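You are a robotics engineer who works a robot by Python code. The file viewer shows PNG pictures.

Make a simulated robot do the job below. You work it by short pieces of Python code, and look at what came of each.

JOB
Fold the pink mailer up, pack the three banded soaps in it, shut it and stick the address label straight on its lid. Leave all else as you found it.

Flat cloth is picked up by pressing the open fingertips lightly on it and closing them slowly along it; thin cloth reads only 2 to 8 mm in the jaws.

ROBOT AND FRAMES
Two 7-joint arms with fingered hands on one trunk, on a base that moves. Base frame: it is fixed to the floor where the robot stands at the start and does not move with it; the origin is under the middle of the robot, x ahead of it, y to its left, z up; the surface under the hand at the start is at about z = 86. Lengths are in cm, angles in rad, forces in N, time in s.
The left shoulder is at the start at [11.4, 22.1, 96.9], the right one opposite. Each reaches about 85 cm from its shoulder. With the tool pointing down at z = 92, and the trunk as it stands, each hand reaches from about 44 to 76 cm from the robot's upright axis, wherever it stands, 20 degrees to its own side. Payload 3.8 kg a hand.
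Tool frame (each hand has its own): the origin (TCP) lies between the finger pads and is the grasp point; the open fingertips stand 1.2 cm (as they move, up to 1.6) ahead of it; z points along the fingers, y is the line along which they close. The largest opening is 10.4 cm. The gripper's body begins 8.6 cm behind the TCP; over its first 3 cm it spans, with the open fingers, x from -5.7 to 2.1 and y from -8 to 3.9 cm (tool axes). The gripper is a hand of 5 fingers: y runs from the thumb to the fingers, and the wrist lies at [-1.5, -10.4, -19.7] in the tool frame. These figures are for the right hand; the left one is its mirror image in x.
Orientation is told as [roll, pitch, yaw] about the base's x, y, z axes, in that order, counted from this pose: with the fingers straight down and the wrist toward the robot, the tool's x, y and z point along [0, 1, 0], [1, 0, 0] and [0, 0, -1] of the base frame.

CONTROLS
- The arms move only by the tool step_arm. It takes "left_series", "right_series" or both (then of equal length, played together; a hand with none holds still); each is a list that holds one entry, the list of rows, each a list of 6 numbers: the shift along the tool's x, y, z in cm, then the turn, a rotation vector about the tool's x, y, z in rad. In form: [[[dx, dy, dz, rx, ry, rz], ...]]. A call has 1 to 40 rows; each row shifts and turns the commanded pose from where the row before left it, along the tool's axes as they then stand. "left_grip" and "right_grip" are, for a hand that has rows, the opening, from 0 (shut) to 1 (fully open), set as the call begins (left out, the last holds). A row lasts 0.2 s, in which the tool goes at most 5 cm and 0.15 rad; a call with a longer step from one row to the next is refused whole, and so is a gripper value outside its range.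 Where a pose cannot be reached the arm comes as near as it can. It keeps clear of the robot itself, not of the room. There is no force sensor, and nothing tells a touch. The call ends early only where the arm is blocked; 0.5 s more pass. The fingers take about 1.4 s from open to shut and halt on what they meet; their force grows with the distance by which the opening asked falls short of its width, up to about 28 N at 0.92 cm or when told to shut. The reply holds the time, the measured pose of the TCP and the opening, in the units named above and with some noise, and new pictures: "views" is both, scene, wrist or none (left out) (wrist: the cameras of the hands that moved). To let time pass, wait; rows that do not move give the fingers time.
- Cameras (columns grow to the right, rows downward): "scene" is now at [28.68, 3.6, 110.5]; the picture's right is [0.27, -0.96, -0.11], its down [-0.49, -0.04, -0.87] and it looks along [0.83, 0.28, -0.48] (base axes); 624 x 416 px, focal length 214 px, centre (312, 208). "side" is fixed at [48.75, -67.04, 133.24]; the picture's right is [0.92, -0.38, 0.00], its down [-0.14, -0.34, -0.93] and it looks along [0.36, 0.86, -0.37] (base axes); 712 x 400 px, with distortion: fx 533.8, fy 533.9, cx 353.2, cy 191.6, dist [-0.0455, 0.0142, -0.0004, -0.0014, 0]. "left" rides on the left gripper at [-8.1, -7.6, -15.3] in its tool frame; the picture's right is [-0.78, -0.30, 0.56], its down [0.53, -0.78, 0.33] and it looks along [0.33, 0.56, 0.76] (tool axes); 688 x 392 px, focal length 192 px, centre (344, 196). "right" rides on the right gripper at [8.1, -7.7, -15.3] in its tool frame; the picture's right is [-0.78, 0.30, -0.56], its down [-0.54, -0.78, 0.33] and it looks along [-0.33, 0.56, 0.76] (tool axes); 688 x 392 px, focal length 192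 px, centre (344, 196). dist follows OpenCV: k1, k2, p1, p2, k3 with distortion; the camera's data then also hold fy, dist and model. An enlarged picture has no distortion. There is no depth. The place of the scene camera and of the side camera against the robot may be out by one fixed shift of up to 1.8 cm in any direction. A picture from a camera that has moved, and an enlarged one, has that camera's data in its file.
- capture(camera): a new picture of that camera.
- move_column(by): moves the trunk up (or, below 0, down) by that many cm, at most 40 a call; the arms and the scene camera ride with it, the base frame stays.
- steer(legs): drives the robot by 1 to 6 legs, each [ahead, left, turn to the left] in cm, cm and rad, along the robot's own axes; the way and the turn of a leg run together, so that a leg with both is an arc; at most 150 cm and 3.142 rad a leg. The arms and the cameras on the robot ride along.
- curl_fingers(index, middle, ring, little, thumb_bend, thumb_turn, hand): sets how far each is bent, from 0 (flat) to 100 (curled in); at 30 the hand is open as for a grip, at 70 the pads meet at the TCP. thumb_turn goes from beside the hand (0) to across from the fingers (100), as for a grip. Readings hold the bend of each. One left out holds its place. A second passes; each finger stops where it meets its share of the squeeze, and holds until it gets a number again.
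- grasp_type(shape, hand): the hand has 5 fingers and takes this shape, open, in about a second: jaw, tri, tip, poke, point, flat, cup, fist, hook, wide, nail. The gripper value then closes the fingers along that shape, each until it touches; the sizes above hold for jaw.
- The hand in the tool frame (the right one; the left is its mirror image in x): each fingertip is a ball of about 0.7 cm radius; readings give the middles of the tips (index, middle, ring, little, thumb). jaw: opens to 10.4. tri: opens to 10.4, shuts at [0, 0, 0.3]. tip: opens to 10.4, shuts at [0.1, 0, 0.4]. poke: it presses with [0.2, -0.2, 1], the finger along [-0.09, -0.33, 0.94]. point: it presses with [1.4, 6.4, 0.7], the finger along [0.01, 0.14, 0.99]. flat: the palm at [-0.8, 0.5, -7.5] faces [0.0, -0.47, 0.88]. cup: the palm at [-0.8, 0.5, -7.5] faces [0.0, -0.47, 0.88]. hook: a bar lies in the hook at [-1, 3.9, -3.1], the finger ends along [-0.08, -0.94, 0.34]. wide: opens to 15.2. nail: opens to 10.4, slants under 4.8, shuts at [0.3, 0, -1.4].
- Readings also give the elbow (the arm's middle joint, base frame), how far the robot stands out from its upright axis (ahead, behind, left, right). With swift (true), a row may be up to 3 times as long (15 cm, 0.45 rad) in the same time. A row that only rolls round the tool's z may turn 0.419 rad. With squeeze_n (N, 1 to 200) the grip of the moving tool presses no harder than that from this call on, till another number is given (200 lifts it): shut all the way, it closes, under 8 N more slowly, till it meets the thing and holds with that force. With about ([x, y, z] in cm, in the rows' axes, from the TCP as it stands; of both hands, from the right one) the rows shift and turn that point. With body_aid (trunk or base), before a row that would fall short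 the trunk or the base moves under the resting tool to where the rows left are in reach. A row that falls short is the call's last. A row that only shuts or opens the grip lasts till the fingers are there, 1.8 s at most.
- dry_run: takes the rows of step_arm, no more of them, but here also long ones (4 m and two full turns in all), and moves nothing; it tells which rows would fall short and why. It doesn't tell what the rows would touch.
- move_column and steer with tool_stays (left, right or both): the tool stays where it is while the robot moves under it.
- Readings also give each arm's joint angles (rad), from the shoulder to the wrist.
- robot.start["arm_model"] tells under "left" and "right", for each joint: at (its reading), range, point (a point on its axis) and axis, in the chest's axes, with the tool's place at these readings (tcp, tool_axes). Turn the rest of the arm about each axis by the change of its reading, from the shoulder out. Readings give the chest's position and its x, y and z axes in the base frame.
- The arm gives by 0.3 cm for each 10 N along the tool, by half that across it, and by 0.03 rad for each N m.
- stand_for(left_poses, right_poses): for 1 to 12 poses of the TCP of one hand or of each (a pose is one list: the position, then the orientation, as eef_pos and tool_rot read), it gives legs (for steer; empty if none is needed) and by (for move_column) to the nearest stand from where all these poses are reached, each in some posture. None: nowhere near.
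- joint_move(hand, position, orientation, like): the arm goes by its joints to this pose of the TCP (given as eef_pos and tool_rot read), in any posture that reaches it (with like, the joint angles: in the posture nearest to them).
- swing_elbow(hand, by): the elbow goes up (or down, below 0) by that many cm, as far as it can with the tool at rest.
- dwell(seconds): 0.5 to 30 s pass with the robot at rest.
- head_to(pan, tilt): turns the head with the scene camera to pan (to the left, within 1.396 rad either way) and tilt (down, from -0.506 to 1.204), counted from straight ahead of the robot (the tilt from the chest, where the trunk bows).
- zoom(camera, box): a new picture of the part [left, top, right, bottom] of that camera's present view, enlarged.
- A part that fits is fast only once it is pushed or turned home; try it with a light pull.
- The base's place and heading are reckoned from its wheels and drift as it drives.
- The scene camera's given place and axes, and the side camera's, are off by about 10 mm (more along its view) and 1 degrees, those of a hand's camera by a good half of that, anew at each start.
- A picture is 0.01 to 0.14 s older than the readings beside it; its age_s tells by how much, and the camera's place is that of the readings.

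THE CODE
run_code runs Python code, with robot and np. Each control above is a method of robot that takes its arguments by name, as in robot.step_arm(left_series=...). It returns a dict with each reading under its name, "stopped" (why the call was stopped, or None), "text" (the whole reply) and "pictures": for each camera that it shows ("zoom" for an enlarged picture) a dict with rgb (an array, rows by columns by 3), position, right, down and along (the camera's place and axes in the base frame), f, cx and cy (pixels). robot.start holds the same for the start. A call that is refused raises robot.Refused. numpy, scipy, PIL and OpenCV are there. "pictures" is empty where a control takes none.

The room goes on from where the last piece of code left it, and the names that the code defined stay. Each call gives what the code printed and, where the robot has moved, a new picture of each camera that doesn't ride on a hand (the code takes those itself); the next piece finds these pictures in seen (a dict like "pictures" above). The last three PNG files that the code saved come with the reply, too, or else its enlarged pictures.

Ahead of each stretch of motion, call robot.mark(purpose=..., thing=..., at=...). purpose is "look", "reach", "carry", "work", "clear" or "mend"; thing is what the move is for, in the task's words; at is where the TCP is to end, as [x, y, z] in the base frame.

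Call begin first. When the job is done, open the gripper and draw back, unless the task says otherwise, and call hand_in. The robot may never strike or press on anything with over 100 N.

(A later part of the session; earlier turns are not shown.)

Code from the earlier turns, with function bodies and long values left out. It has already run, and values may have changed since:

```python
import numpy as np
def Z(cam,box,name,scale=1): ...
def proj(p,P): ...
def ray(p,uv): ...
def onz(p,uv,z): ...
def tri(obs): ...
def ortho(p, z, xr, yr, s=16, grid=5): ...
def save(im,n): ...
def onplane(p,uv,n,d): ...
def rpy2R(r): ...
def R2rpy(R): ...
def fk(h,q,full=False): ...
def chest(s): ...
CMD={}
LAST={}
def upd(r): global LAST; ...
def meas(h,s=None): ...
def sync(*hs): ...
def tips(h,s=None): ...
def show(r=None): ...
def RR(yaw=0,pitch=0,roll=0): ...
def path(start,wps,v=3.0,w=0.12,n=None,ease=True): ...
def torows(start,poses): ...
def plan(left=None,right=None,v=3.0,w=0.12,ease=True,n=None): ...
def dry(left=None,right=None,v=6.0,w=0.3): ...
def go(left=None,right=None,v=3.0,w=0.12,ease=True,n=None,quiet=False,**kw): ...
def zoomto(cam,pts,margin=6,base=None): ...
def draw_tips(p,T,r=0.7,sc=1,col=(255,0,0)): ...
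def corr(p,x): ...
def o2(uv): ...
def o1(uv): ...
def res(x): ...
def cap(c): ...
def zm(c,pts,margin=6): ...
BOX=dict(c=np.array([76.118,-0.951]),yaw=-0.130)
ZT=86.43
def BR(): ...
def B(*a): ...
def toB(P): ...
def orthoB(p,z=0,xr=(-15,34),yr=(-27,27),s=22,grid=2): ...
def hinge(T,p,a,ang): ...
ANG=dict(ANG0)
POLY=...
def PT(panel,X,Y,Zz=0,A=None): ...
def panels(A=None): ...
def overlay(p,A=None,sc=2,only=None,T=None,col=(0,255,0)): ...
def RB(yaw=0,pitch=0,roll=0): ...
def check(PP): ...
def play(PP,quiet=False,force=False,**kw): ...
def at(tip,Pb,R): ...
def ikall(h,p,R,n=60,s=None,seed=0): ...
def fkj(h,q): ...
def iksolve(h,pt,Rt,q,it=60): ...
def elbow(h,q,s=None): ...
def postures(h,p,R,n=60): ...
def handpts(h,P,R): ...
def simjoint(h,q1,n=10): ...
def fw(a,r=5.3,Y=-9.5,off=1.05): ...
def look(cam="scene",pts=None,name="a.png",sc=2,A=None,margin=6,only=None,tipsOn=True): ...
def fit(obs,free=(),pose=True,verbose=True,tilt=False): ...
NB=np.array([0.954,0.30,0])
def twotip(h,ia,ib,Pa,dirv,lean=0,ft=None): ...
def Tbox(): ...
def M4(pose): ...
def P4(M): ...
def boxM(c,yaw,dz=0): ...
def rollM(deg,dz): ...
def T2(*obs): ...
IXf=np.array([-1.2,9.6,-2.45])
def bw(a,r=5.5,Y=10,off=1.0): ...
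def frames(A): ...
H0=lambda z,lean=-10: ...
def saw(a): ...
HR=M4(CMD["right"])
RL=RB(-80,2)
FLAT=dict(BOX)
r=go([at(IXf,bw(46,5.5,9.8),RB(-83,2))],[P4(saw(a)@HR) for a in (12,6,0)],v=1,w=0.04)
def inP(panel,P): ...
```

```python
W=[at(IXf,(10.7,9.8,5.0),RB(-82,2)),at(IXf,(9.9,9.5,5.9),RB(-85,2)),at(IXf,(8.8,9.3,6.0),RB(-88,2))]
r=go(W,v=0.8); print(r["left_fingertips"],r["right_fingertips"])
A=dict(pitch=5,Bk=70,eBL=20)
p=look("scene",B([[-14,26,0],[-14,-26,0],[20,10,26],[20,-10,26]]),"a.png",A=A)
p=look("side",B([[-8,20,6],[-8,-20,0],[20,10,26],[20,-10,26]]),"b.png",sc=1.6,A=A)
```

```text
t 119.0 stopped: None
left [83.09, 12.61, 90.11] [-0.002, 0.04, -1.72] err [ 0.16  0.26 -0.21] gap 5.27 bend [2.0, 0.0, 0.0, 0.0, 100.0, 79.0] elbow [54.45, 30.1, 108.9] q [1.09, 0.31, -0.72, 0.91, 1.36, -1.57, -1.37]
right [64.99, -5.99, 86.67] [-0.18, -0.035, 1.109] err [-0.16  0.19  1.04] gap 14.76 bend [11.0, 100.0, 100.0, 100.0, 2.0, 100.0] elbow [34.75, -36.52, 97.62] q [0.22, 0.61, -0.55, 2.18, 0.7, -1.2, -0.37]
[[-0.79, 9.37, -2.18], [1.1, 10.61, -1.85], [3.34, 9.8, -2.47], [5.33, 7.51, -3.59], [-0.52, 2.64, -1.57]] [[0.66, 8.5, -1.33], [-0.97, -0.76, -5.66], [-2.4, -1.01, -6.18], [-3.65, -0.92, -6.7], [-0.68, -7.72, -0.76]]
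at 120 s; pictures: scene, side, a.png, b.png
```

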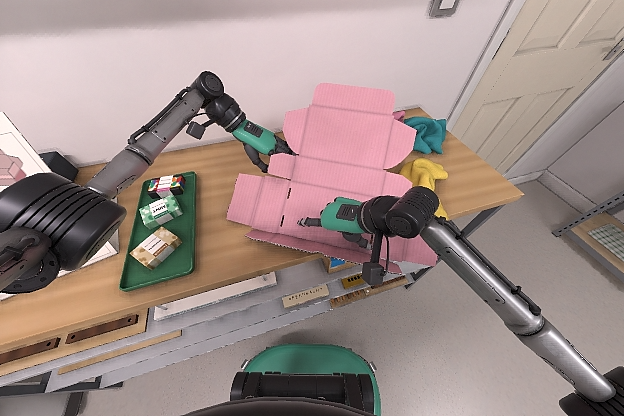

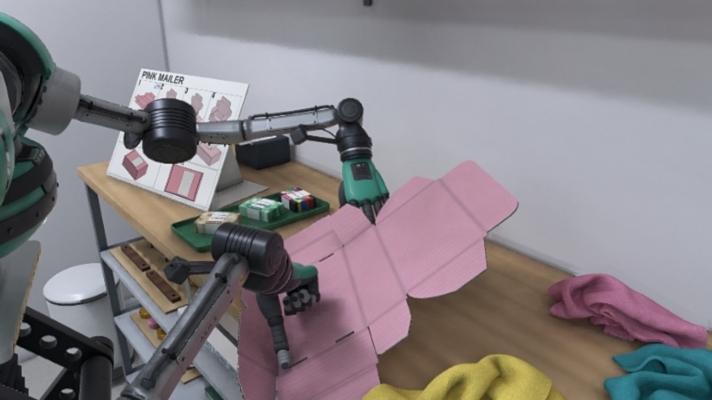

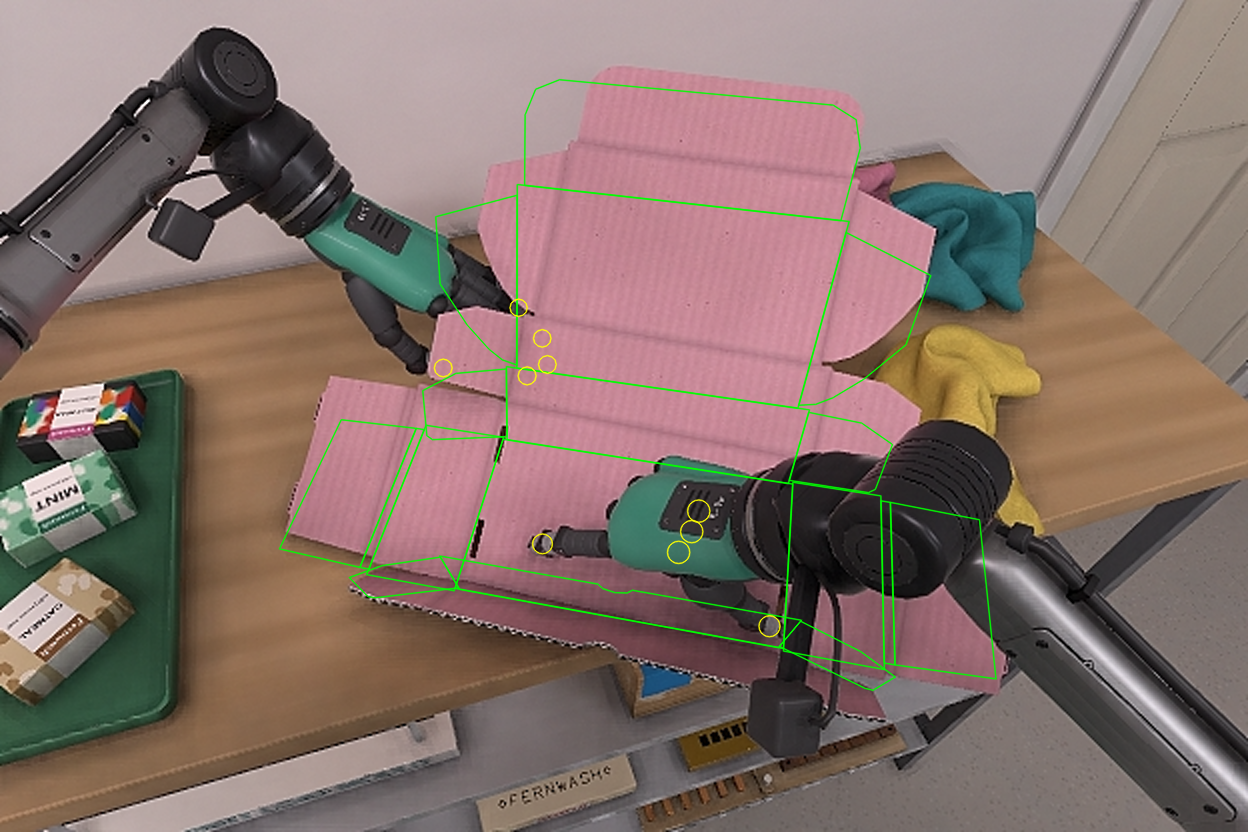

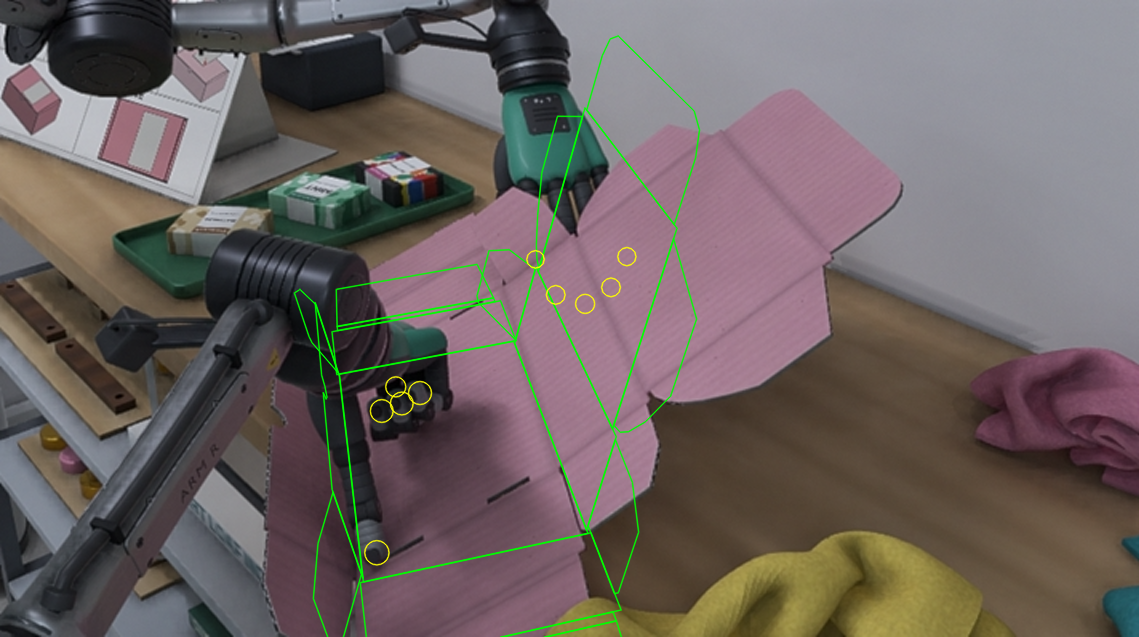

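```python
robot.mark(purpose="mend",thing="pink mailer (set the holder nearer the back crease)",at=B(0,-5,0).tolist())
RL=RB(-80,2)
r=go([at(IXf,(10.6,9.8,4.8),RB(-83,2)),at(IXf,(11.2,10,2.6),RL)],[P4(saw(a)@HR) for a in (8,16)],v=1.2,w=0.06,quiet=True)
r=go([at(IXf,(11,19,2.8),RL),at(IXf,(10.5,21,4),RL)],v=2,quiet=True)
pf=P4(HR)
r=go(right=[P4(saw(8)@HR),pf,(pf[0]+[0,0,1.4],pf[1])],v=1,w=0.06)
print(r["right_fingertips"])
ANG.update(roll=0,pitch=0,dz=0,Bk=0,eBL=15,F=74,eFL=-7,eFR=-7,lid=0)
p=look("scene",None,"a.png")
p=look("side",B([[-8,20,6],[-8,-20,0],[32,10,0],[32,-18,0]]),"b.png",sc=1.6)
```

```text
t 125.8 stopped: None
left [85.65, 23.62, 88.34] [0.0, 0.037, -1.597] err [ 0.04 -0.15  0.02] gap 5.52 bend [0.0, 0.0, 0.0, 0.0, 100.0, 79.0] elbow [54.53, 32.24, 110.83] q [1.15, 0.39, -0.65, 0.63, 1.35, -1.56, -1.57]
right [65.17, -6.18, 87.02] [-0.18, 0.013, 1.108] err [ 0.02  0.   -0.01] gap 14.27 bend [13.0, 100.0, 100.0, 100.0, 9.0, 100.0] elbow [35.92, -36.12, 97.51] q [0.26, 0.59, -0.56, 2.18, 0.68, -1.27, -0.36]
[[0.95, 8.33, -1.21], [-0.97, -0.76, -5.66], [-2.4, -1.01, -6.18], [-3.65, -0.92, -6.7], [-1.02, -7.43, -0.64]]
at 126 s; pictures: scene, side, a.png, b.png
```

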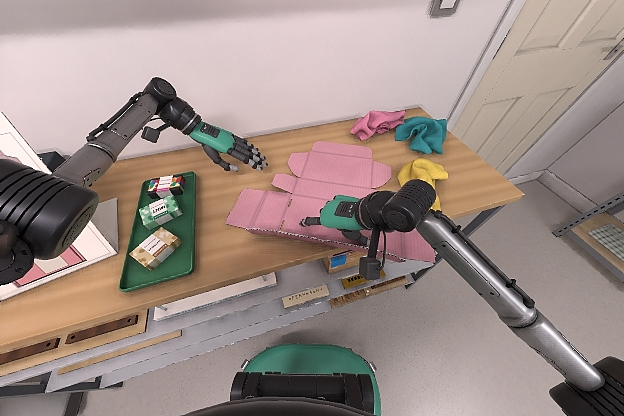

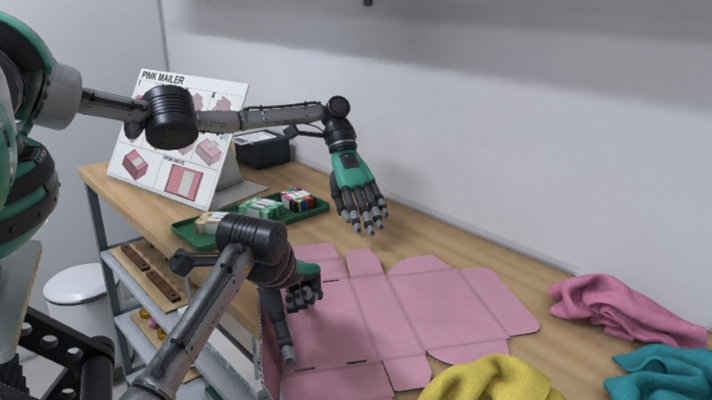

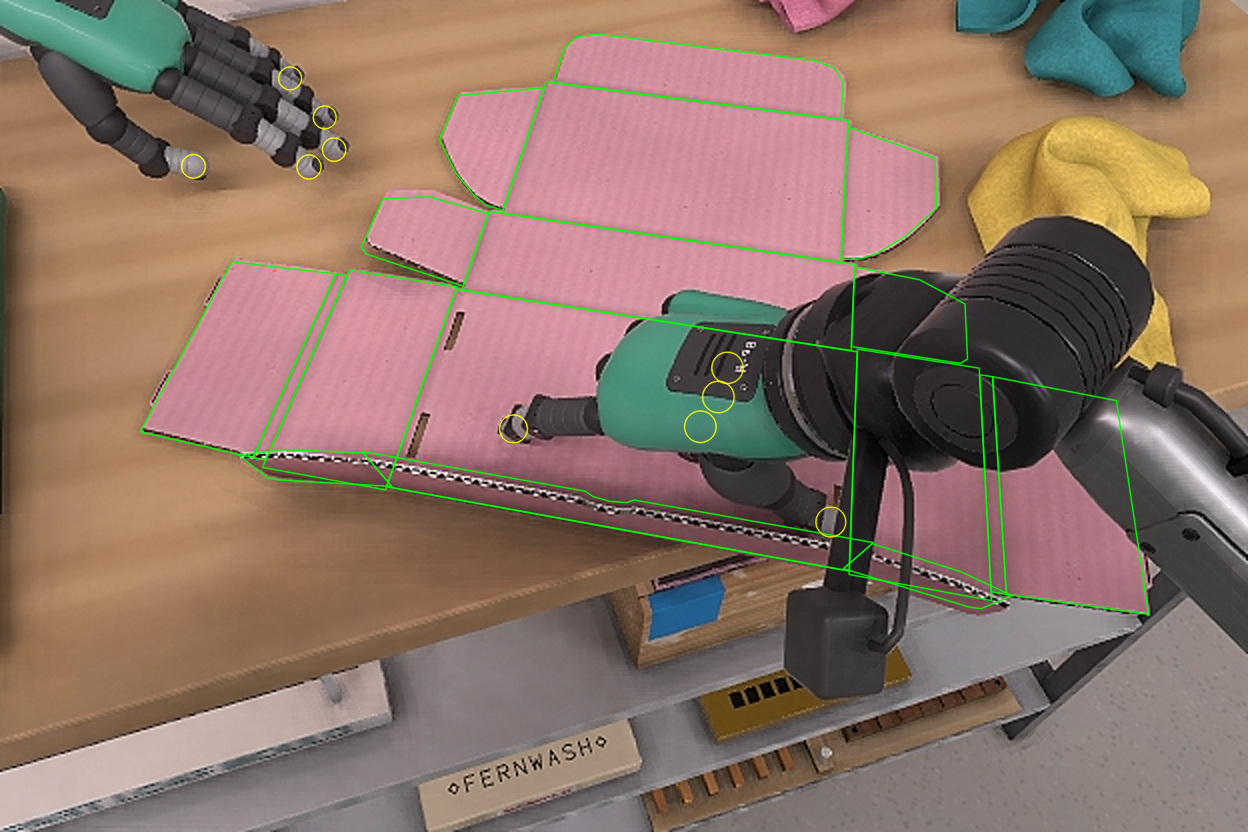

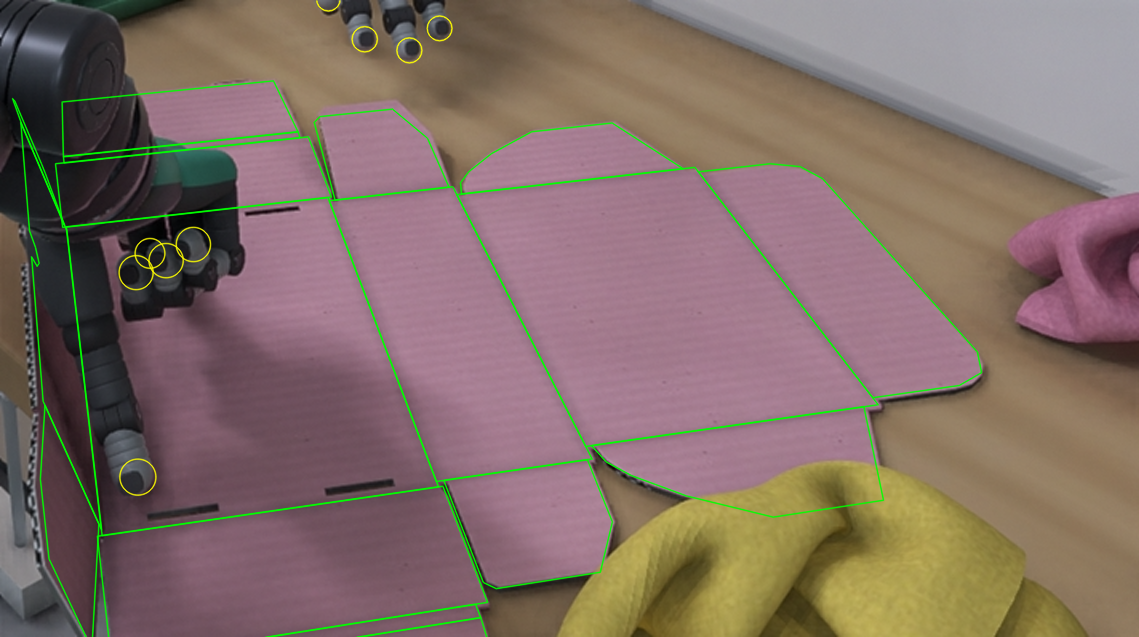

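```python
ftR=np.array(LAST["right_fingertips"])
def H1(zt,zi,lean=-8): 
    return twotip("right",4,0,(-4.9,-12.0,zt),(8.3,13.5,zi-zt),lean,ftR)
ANG["eBL"]=21
r=go(right=[H1(1.6,1.6),H1(0.8,0.7),H1(0.25,0.0)],v=1.0,w=0.1); print(r["right_fingertips"],toB(tips("right")))
HR=M4(CMD["right"]); EP=NB*57.3+np.array([0,0,86.15])
robot.mark(purpose="work",thing="rock the pink mailer up to get under its back wall",at=P4(saw(16)@HR)[0].tolist())
r=go(right=[P4(saw(a)@HR) for a in (6,11,16)],v=2,w=0.045)
p=look("scene",B([[-14,26,0],[-14,-26,0],[32,10,12],[32,-10,8]]),"a.png",A=dict(roll=7,pitch=13,dz=0.5))
p=look("left",B([[6,18,0],[26,18,9],[6,5,8],[26,5,0]]),"b.png",sc=1.6,A=dict(roll=7,pitch=13,dz=0.5))
```

```text
t 127.7 stopped: None
left [85.61, 23.62, 88.34] [0.0, 0.037, -1.597] err [-0.   -0.15  0.02] gap 5.52 bend [0.0, 0.0, 0.0, 0.0, 100.0, 79.0] elbow [54.53, 32.24, 110.83] q [1.15, 0.39, -0.65, 0.63, 1.35, -1.56, -1.57]
right [67.42, -9.71, 86.07] [-0.144, 0.027, 0.69] err [-0.14 -0.02  0.42] gap 14.4 bend [13.0, 100.0, 100.0, 100.0, 10.0, 100.0] elbow [34.36, -34.76, 96.51] q [0.2, 0.54, -0.5, 2.15, 0.43, -1.32, -0.02]
[[0.93, 8.33, -1.23], [-0.97, -0.76, -5.66], [-2.4, -1.01, -6.18], [-3.65, -0.92, -6.7], [-1.02, -7.43, -0.64]] [[  3.295   1.48    0.499]
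 [ -1.36   -6.278   5.399]
 [ -0.461  -7.298   6.125]
 [  0.512  -7.943   6.817]
 [ -5.03  -12.056   0.62 ]]
t 129.9 stopped: None
left [85.6, 23.64, 88.35] [0.0, 0.037, -1.597] err [-0.01 -0.13  0.03] gap 5.52 bend [0.0, 0.0, 0.0, 0.0, 100.0, 79.0] elbow [54.53, 32.24, 110.83] q [1.15, 0.39, -0.65, 0.63, 1.35, -1.56, -1.57]
right [67.4, -9.63, 86.93] [-0.254, -0.213, 0.698] err [-0.13  0.07  0.09] gap 14.1 bend [14.0, 100.0, 100.0, 100.0, 15.0, 100.0] elbow [29.26, -36.55, 96.92] q [-0.01, 0.61, -0.45, 2.28, 0.25, -1.0, 0.01]
at 130 s; pictures: scene, side, a.png, b.png
```

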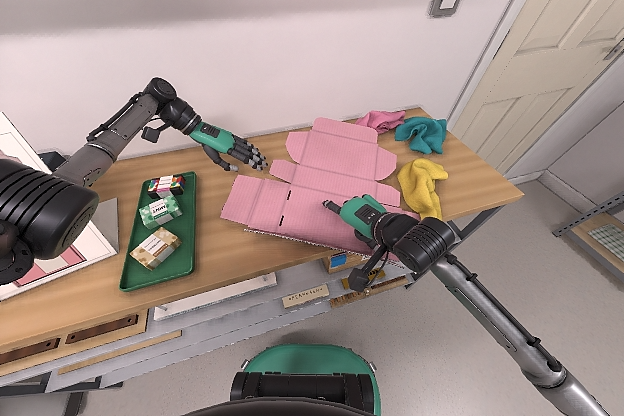

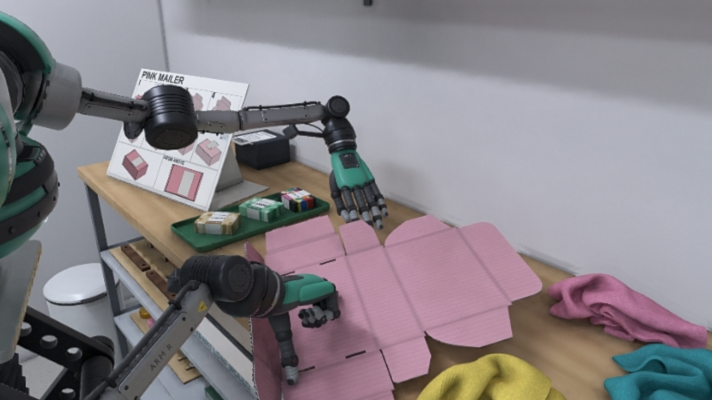

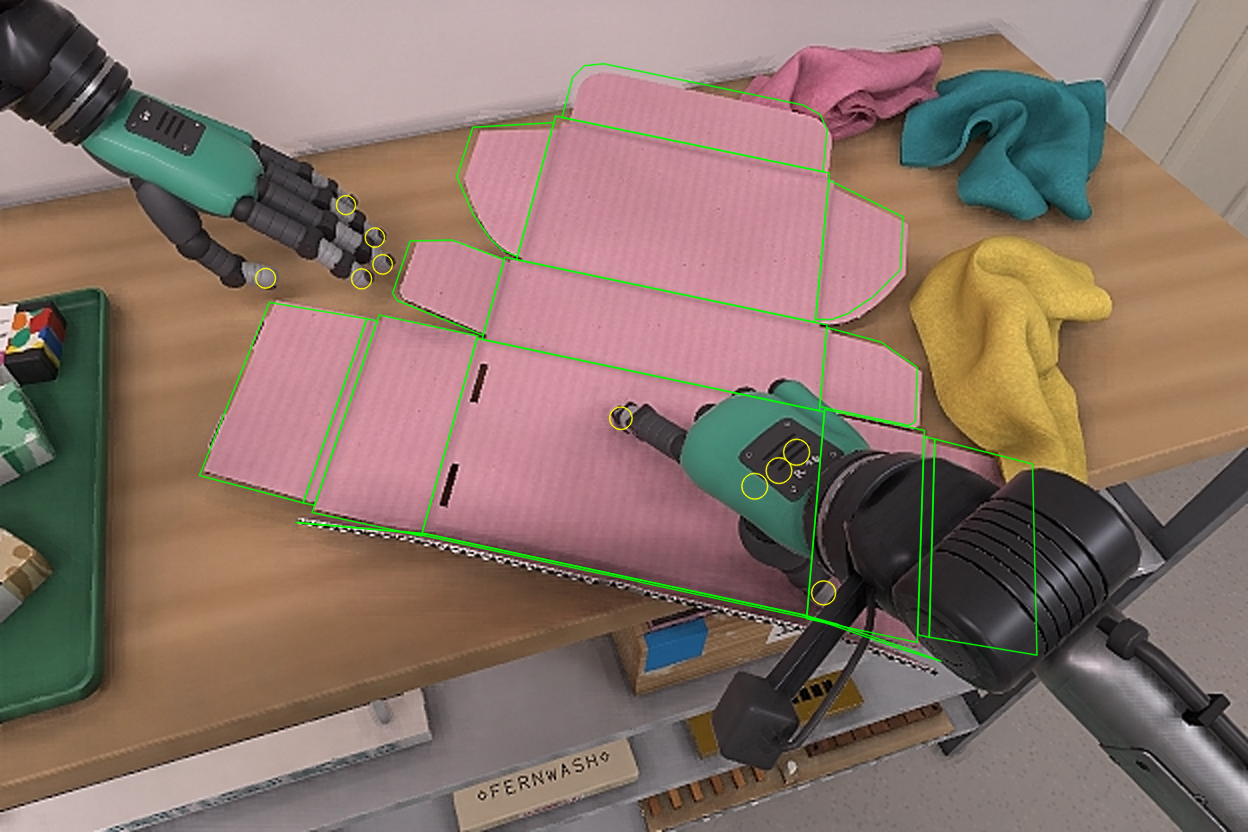

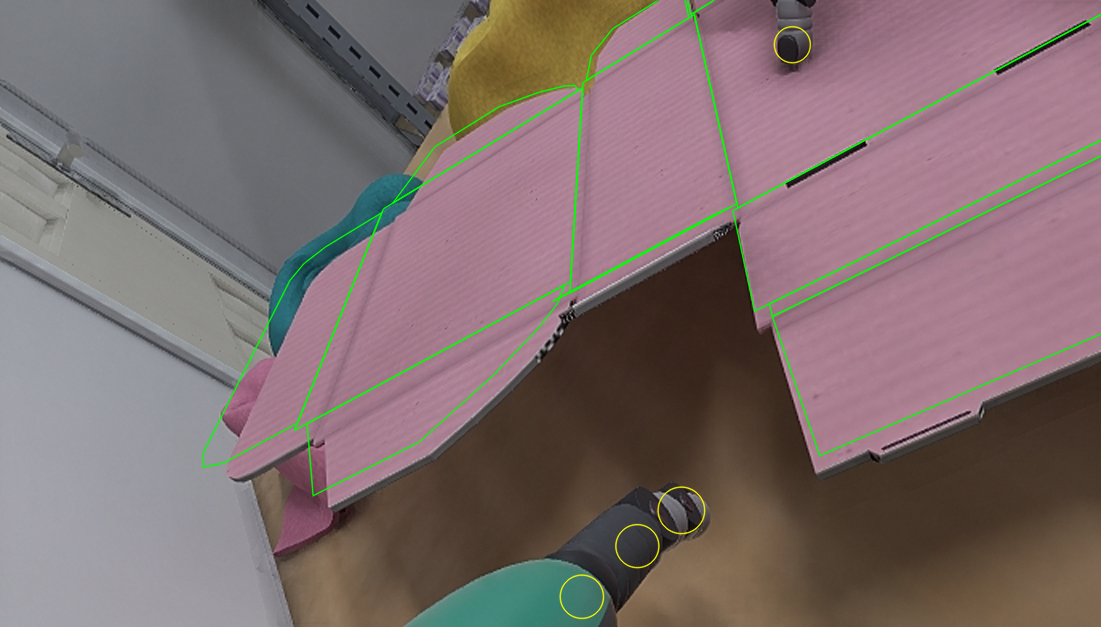

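```python
robot.mark(purpose="work",thing="fold up the back wall of the pink mailer",at=at(IXf,bw(100,6.3,9.3),RL)[0].tolist())
r=go([at(IXf,(11.5,18,2.6),RL),at(IXf,(12.0,9.3,2.45),RL)],v=1.8,quiet=True)
r=go([at(IXf,(12.1,9.3,3.0),RB(-81,2))],[P4(saw(a)@HR) for a in (10,5,0)],v=1,w=0.04)
print(r["left_fingertips"],r["right_fingertips"])
A=dict(Bk=40)
p=look("scene",B([[-14,26,0],[-14,-26,0],[26,10,20],[26,-10,20]]),"a.png",A=A)
p=look("side",B([[-8,20,6],[-8,-20,0],[26,10,20],[26,-10,20]]),"b.png",sc=1.6,A=A)
```

```text
t 134.3 stopped: None
left [85.14, 12.17, 87.08] [-0.002, 0.049, -1.604] err [ 0.14  0.21 -0.24] gap 5.03 bend [5.0, 0.0, 0.0, 0.0, 100.0, 79.0] elbow [54.68, 28.44, 109.05] q [1.1, 0.25, -0.74, 0.75, 1.32, -1.45, -1.36]
right [67.64, -9.62, 86.29] [-0.144, -0.014, 0.689] err [0.08 0.07 0.64] gap 14.41 bend [11.0, 100.0, 100.0, 100.0, 12.0, 100.0] elbow [34.08, -35.2, 96.7] q [0.17, 0.56, -0.48, 2.18, 0.43, -1.27, -0.02]
[[-0.91, 9.12, -2.15], [1.11, 10.7, -1.84], [3.25, 9.68, -2.33], [5.33, 7.51, -3.59], [-0.62, 2.62, -1.62]] [[0.54, 8.6, -1.62], [-0.97, -0.76, -5.66], [-2.4, -1.01, -6.18], [-3.65, -0.92, -6.7], [-0.9, -7.22, -0.48]]
at 135 s; pictures: scene, side, a.png, b.png
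```

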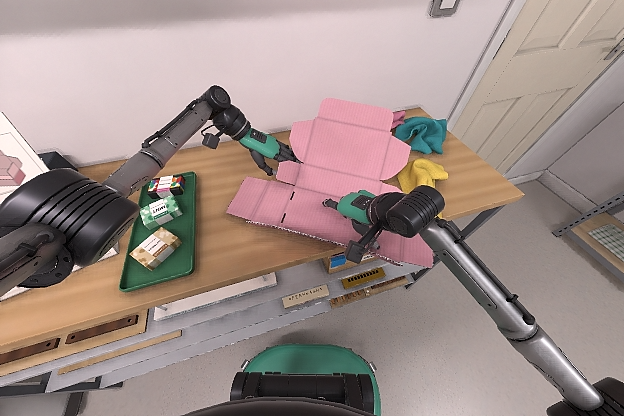

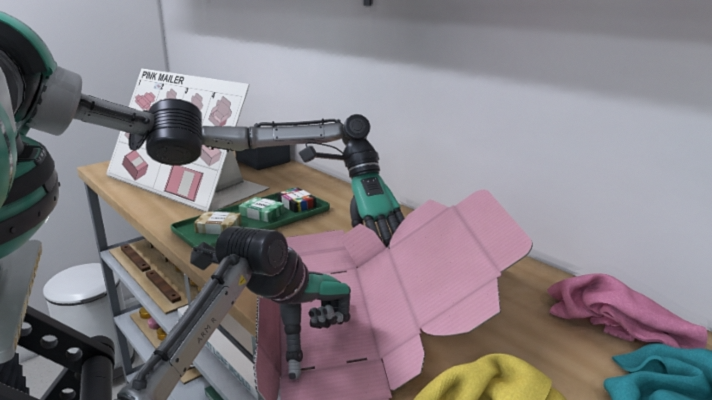

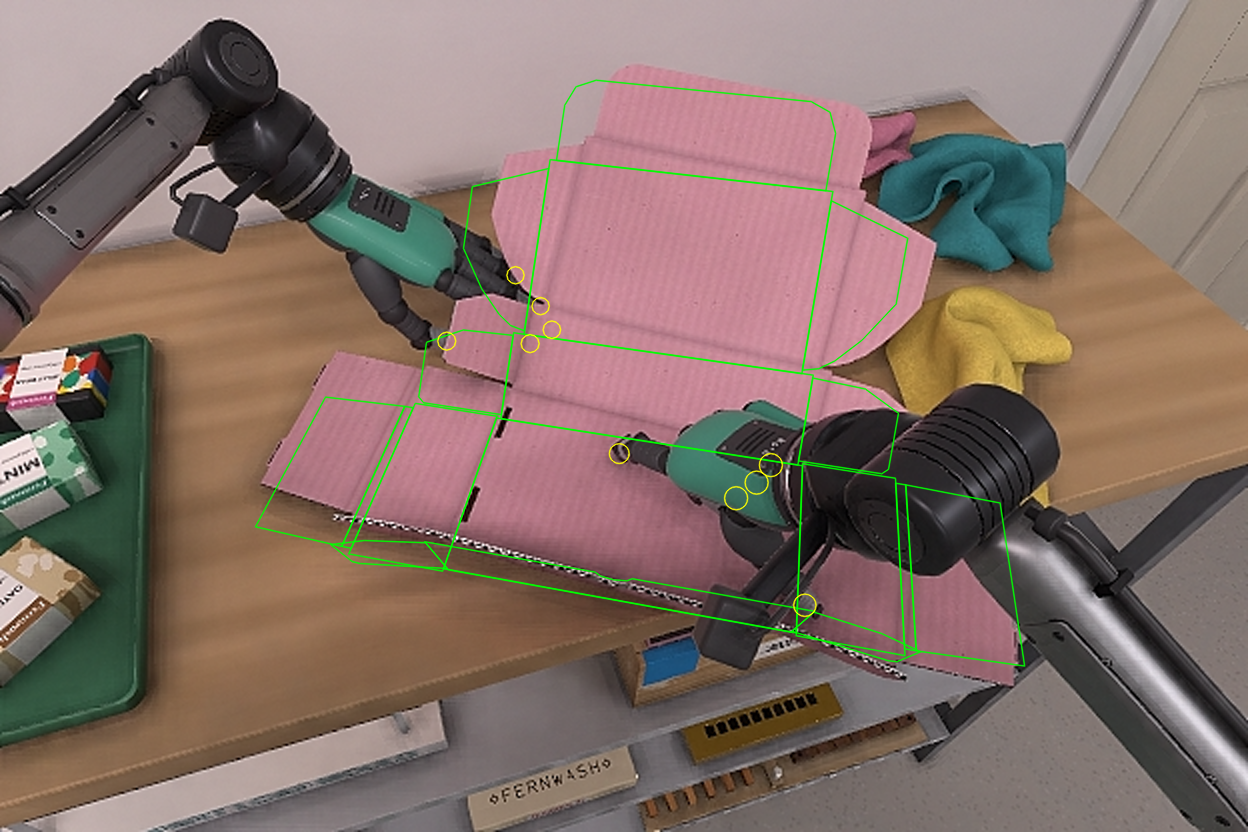

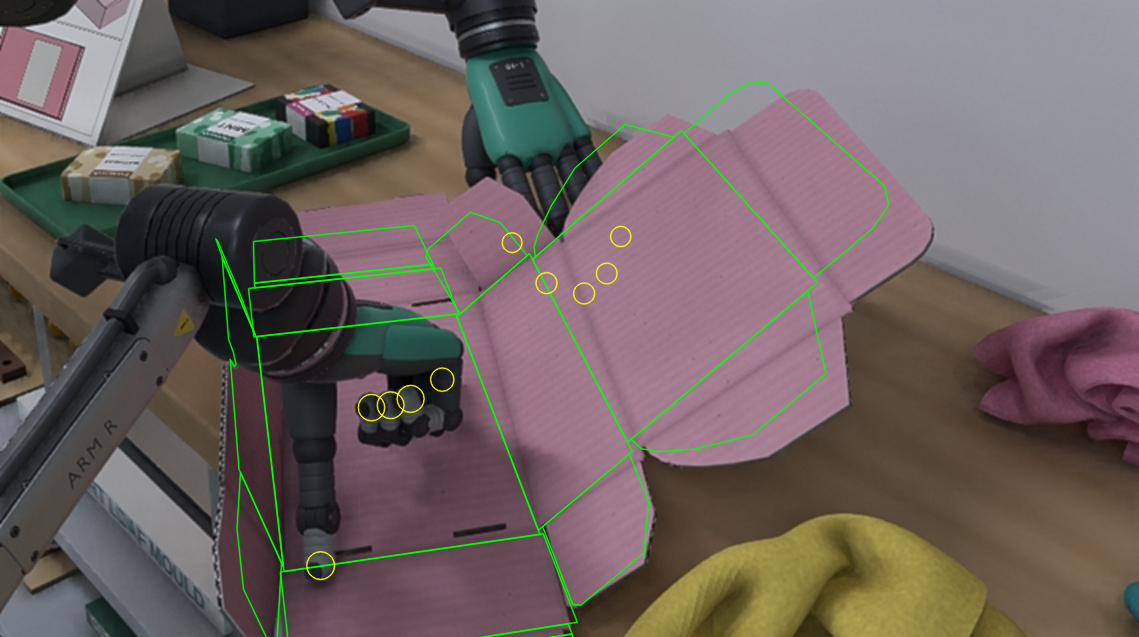

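```python
BOX["yaw"]=-0.27; ANG.update(roll=2,pitch=4,dz=0.2,Bk=32,eBL=35,F=72)
fit([("a",(503,422),"base",3.5,10.66),("a",(471,503),"base",-3.5,10.66),("a",(261,483),"iL",-6.05,24.78),("a",(337,352),"iL",6.05,24.78),("a",(1014,684),"iR",-6.05,-24.78),("a",(507,156),"wL",23.4,15.75),("a",(935,240),"wR",23.4,-15.75),("a",(457,299),"eBL",11.3,17.2),("a",(334,517),"eFL",-11.3,17.2),("a",(906,676),"eFR",-11.3,-17.2),("a",(586,137),"lid",26,10.2),("a",(866,190),"lid",26,-10.2),
("b",(432,302),"base",3.5,10.66),("b",(479,530),"base",3.5,-10.66),("b",(443,193),"iL",6.05,24.78),("b",(486,178),"eBL",11.3,17.2),("b",(849,403),"wR",23.4,-15.75),("b",(852,310),"lid",26,-10.2),("b",(645,562),"eBR",11.3,-17.2),("b",(669,115),"wL",23.4,15.75)],["roll","pitch","dz","Bk","eBL","lid","F","wL","oR"])
print("L index in wall",inP("Bk",tips("left")[0]),inP("Bk",tips("left")[1]),"R index",inP("base",tips("right")[0]),"R thumb",inP("base",tips("right")[4]))
print([ float((B(PT("base",*c))[2]-ZT).round(2)) for c in POLY["base"]], toB(tips("left")[0]))
```

```text
BOX [70.33 -4.68] -0.2737 {'roll': 3.1, 'pitch': 5.4, 'dz': 0.2, 'Bk': 31.1, 'eBL': 46.2, 'lid': -1.1, 'F': 71.1, 'wL': -0.0, 'oR': 0.8} res [0.03 0.06 0.07 0.05 0.02 0.04 0.21 0.03 0.13 0.19 0.08 0.15 0.06 0.02 0.17 0.17 0.06 0.17 0.03 0.02]
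L index in wall [10.43 11.07 -2.43] [12.1  10.   -4.08] R index [3.09 2.01 0.28] R thumb [ -4.71 -11.87   0.61]
[-0.39, 0.82, 2.06, 0.85] [11.016 11.061  2.353]
at 135 s; pictures: none, as the robot has not moved
```

```python
p=look("left",B([[4,18,0],[16,18,10],[4,6,8],[16,6,0]]),"a.png",only=["Bk","eBL","oL","wL"],sc=1.8,margin=10)
p=look("right",B([[4,18,0],[16,18,10],[4,6,8],[16,6,4]]),"b.png",only=["Bk","eBL","oL","wL"],sc=1.8,margin=10)
p=look("scene",B([[4,22,2],[16,22,10],[4,6,8],[16,6,4]]),"c.png",only=["Bk","eBL","oL","wL"],sc=1.8,margin=4)
```

```text
at 135 s; pictures: a.png, b.png, c.png
```

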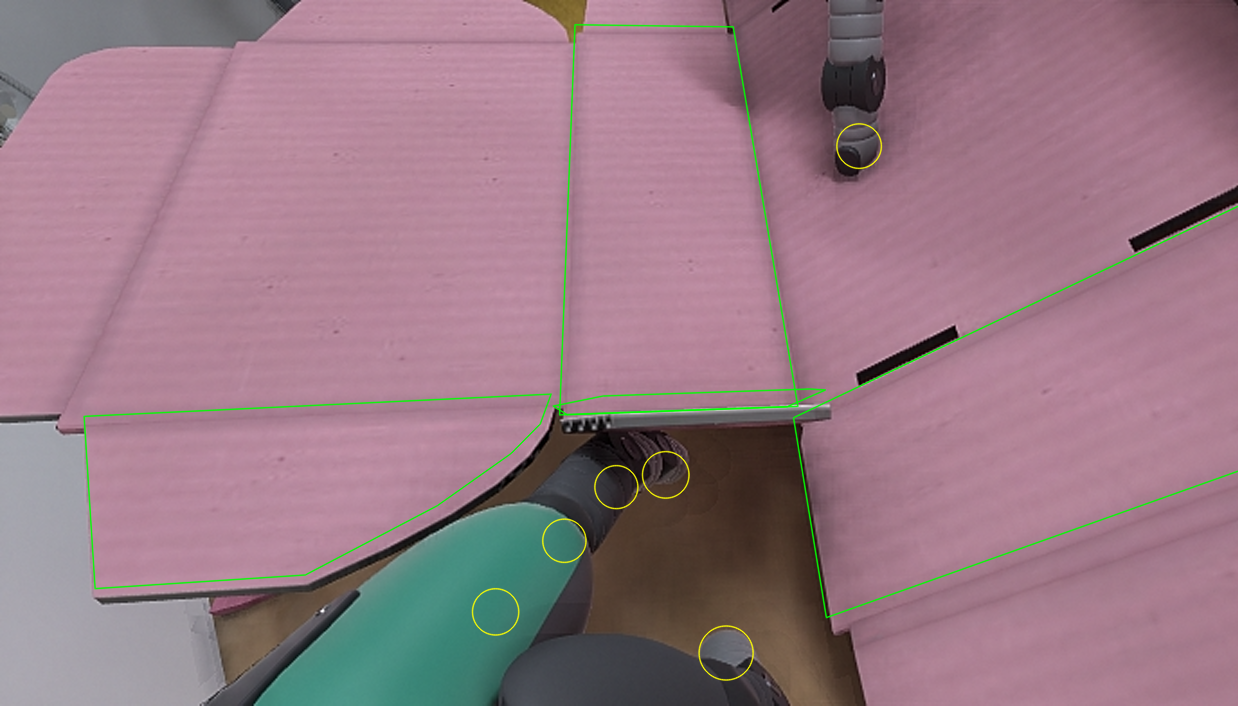

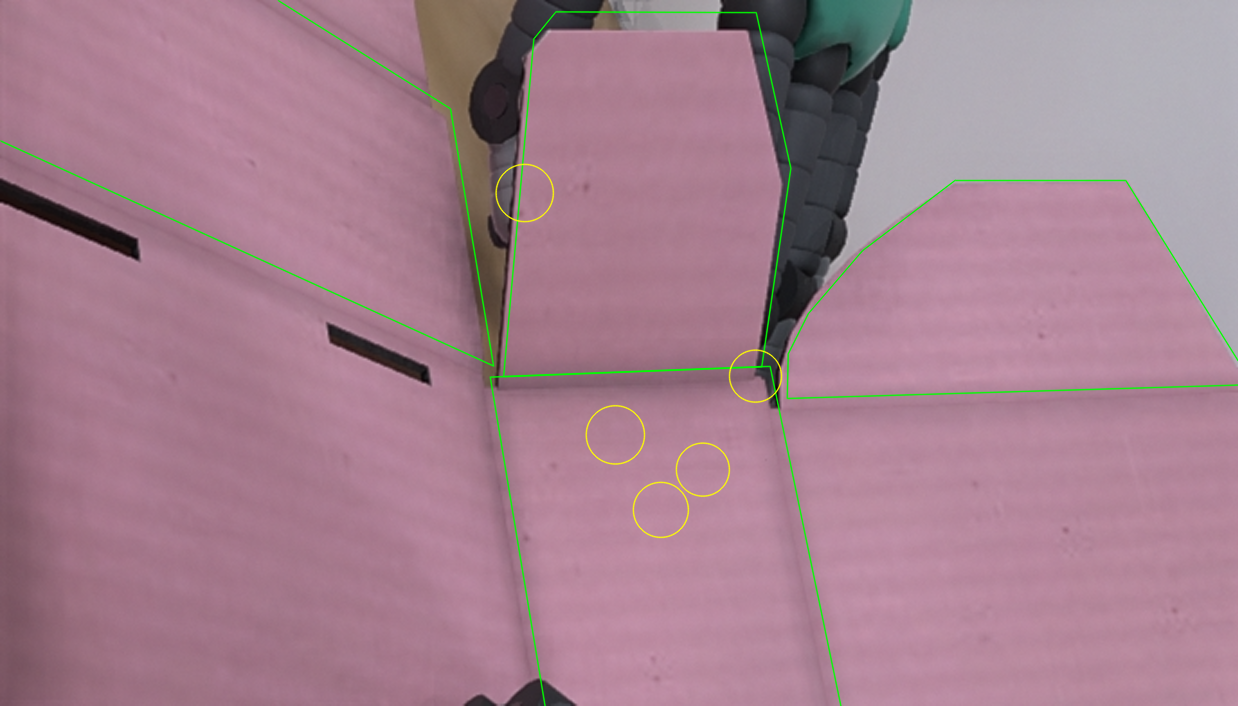

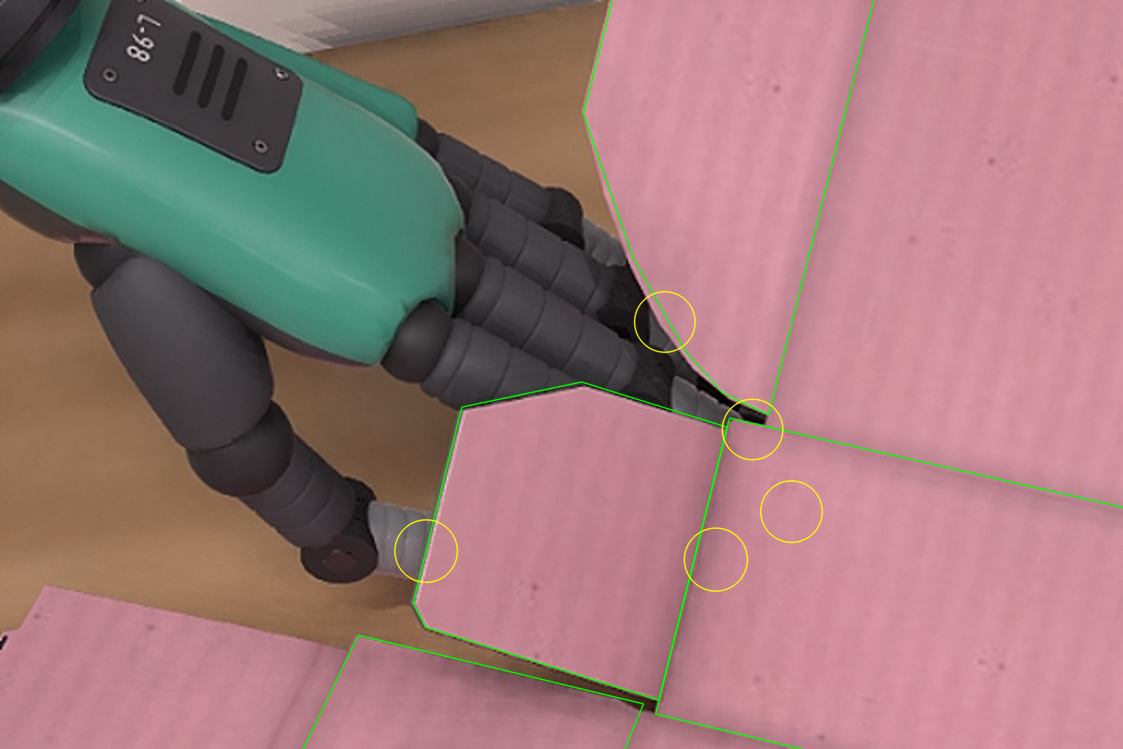

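```python
W=[at(IXf,(11.4,10.4,4.3),RB(-78,2)),at(IXf,(10.8,9.6,5.8),RB(-80,2)),at(IXf,(9.2,9.3,6.6),RB(-84,2)),at(IXf,(7.6,9.3,6.6),RB(-88,2))]
r=go(W,v=0.8); print(r["left_fingertips"],r["right_fingertips"])
A=dict(pitch=2,roll=1,dz=0,Bk=88,eBL=20)
p=look("scene",B([[-14,26,0],[-14,-26,0],[14,10,27],[14,-10,27]]),"a.png",A=A)
p=look("side",B([[-8,20,6],[-8,-20,0],[14,10,27],[14,-16,27]]),"b.png",sc=1.6,A=A)
```

```text
t 137.0 stopped: None
left [83.82, 11.53, 90.69] [-0.002, 0.038, -1.793] err [ 0.2   0.19 -0.23] gap 5.19 bend [3.0, 0.0, 0.0, 0.0, 100.0, 79.0] elbow [55.44, 28.33, 110.09] q [1.15, 0.25, -0.73, 0.79, 1.35, -1.6, -1.46]
right [67.46, -9.69, 86.09] [-0.144, -0.001, 0.689] err [-0.1   0.    0.44] gap 14.71 bend [7.0, 100.0, 100.0, 100.0, 11.0, 100.0] elbow [33.88, -35.17, 96.71] q [0.18, 0.55, -0.49, 2.17, 0.43, -1.29, -0.01]
[[-0.71, 9.39, -2.22], [1.11, 10.59, -1.96], [3.34, 9.82, -2.41], [5.33, 7.51, -3.59], [-0.62, 2.62, -1.62]] [[-0.11, 8.89, -1.86], [-0.97, -0.76, -5.66], [-2.4, -1.01, -6.18], [-3.65, -0.92, -6.7], [-1.08, -7.15, -0.56]]
at 138 s; pictures: scene, side, a.png, b.png
```

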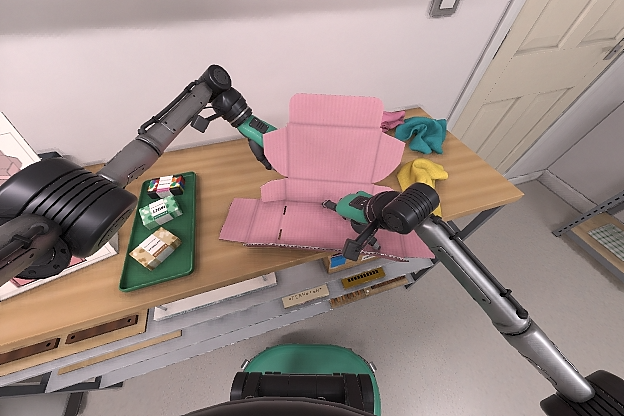

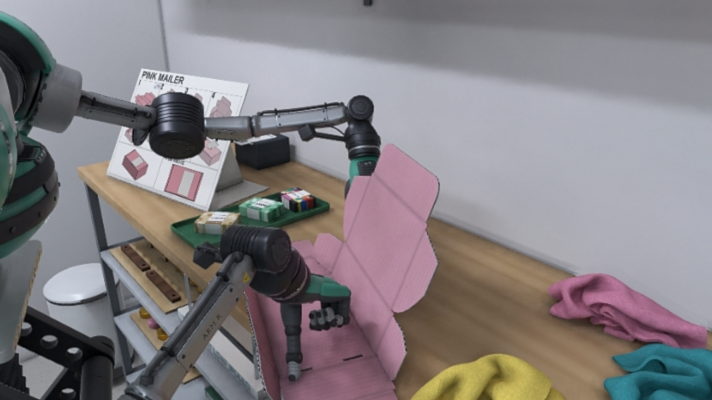

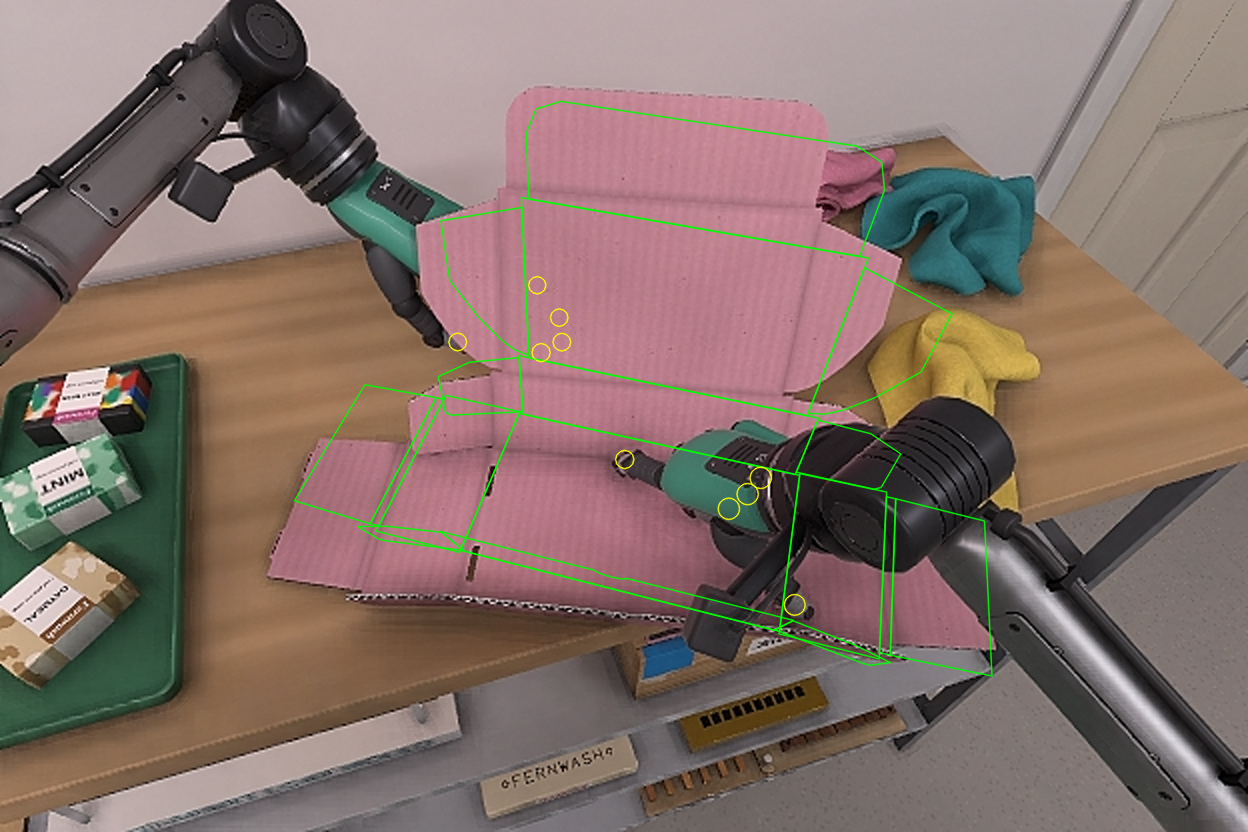

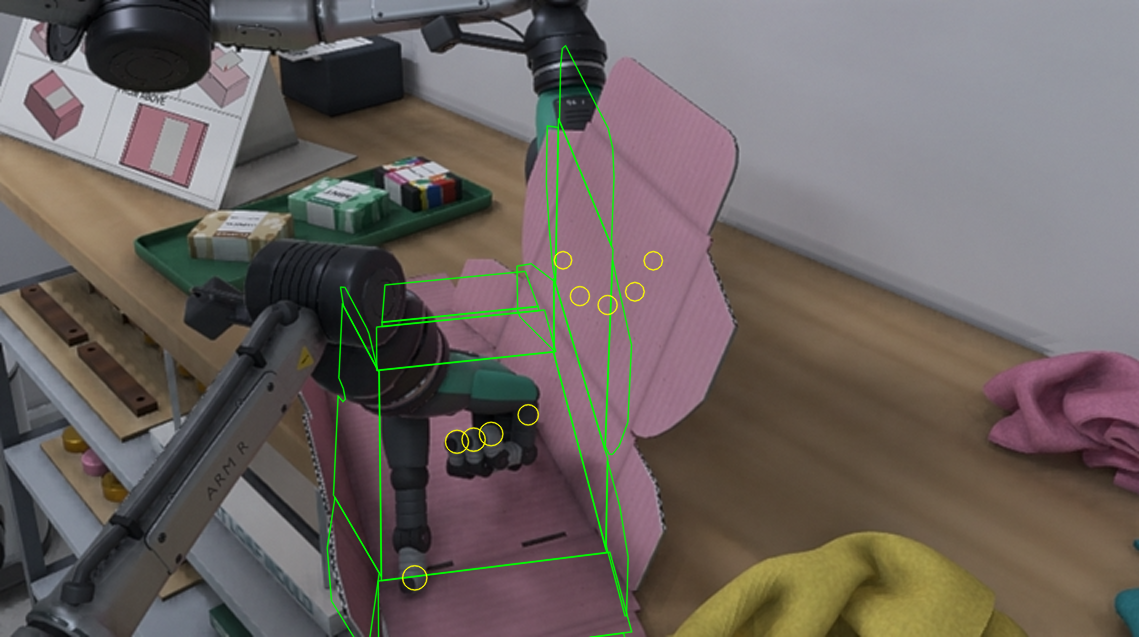

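```python
BOX["yaw"]=-0.1; BOX["c"]=np.array([67.5,-3.]); ANG.update(roll=0,pitch=2,dz=0,Bk=68,eBL=20,F=72)
fit([("a",(491,481),"base",3.5,10.66),("a",(472,563),"base",-3.5,10.66),("a",(267,577),"iL",-6.05,24.78),("a",(320,438),"iL",6.05,24.78),("a",(994,649),"iR",-6.05,-24.78),("a",(417,223),"wL",23.4,15.75),("a",(902,257),"wR",23.4,-15.75),("a",(409,400),"eBL",11.3,17.2),("a",(346,597),"eFL",-11.3,17.2),("a",(499,188),"lid",26,10.2),("a",(823,208),"lid",26,-10.2),
("b",(544,539),"base",3.5,-10.66),("b",(736,322),"wR",23.4,-15.75),("b",(711,236),"lid",26,-10.2),("b",(665,531),"eBR",11.3,-17.2),("b",(551,127),"wL",23.4,15.75)],["roll","pitch","dz","Bk","eBL","lid","F","wL"])
print("L index in wall",inP("Bk",tips("left")[0]),"R index",inP("base",tips("right")[0]),"R thumb",inP("base",tips("right")[4]))
print([ float((B(PT("base",*c))[2]-ZT).round(2)) for c in POLY["base"]], toB(tips("left")[0]), BOX["c"]@NB[:2])
```

```text
BOX [68.39 -3.93] -0.1084 {'roll': 0.6, 'pitch': 4.5, 'dz': -0.4, 'Bk': 62.3, 'eBL': 26.6, 'lid': 3.4, 'F': 74.0, 'wL': 4.1} res [0.07 0.07 0.05 0.05 0.11 0.05 0.15 0.02 0.04 0.16 0.1  0.06 0.17 0.17 0.01 0.03]
L index in wall [13.7   7.76 -2.76] R index [5.91 0.66 0.95] R thumb [ -4.53 -11.63   0.73]
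[-0.53, -0.31, 0.74, 0.52] [11.895  7.715  6.123] 64.05982472168684
at 138 s; pictures: none, as the robot has not moved
```

```python
robot.mark(purpose="mend",thing="pink mailer (hold it in line with the push)",at=B(-6,7,0).tolist())
RL=RB(-86,2)
r=go([at(IXf,(13,10,4.6),RB(-92,2)),at(IXf,(13.2,12.5,2.7),RB(-88,2)),at(IXf,(12.5,17.5,2.7),RL)],v=1.5,quiet=True)
pf=CMD["right"]
r=go(right=[(pf[0]+[0,0,3],pf[1]),(B(-6,-3,9.5),RB(20,0))],v=2.5,quiet=True)
r=upd(robot.grasp_type(shape="flat",hand="right")); show(r); print(r["right_fingertips"])
ANG.update(roll=0,pitch=0,dz=0,Bk=25,eBL=22,lid=0,wL=0)
p=look("scene",B([[-14,26,0],[-14,-26,0],[30,10,14],[30,-10,14]]),"a.png")
p=look("side",B([[-8,20,6],[-8,-20,0],[30,10,14],[30,-16,14]]),"b.png",sc=1.6)
```

```text
t 143.0 stopped: None
left [84.31, 21.56, 86.83] [-0.004, 0.035, -1.605] err [ 0.03 -0.18 -0.19] gap 5.44 bend [1.0, 0.0, 0.0, 0.0, 100.0, 79.0] elbow [53.62, 33.05, 108.56] q [1.06, 0.4, -0.65, 0.78, 1.35, -1.54, -1.5]
right [62.08, -6.37, 95.85] [0.003, 0.002, 0.239] err [-0.02 -0.1  -0.08] gap 0.0 bend [0.0, 6.0, 5.0, 15.0, 34.0, 20.0] elbow [35.6, -29.17, 94.56] q [0.22, 0.34, -0.54, 2.46, 0.14, -1.79, 0.47]
[[1.2, 9.59, -2.54], [-1.07, 9.85, -1.19], [-3.29, 9.19, -1.9], [-5.55, 6.61, -2.83], [4.89, 5.15, -4.57]]
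at 143 s; pictures: scene, side, a.png, b.png
```

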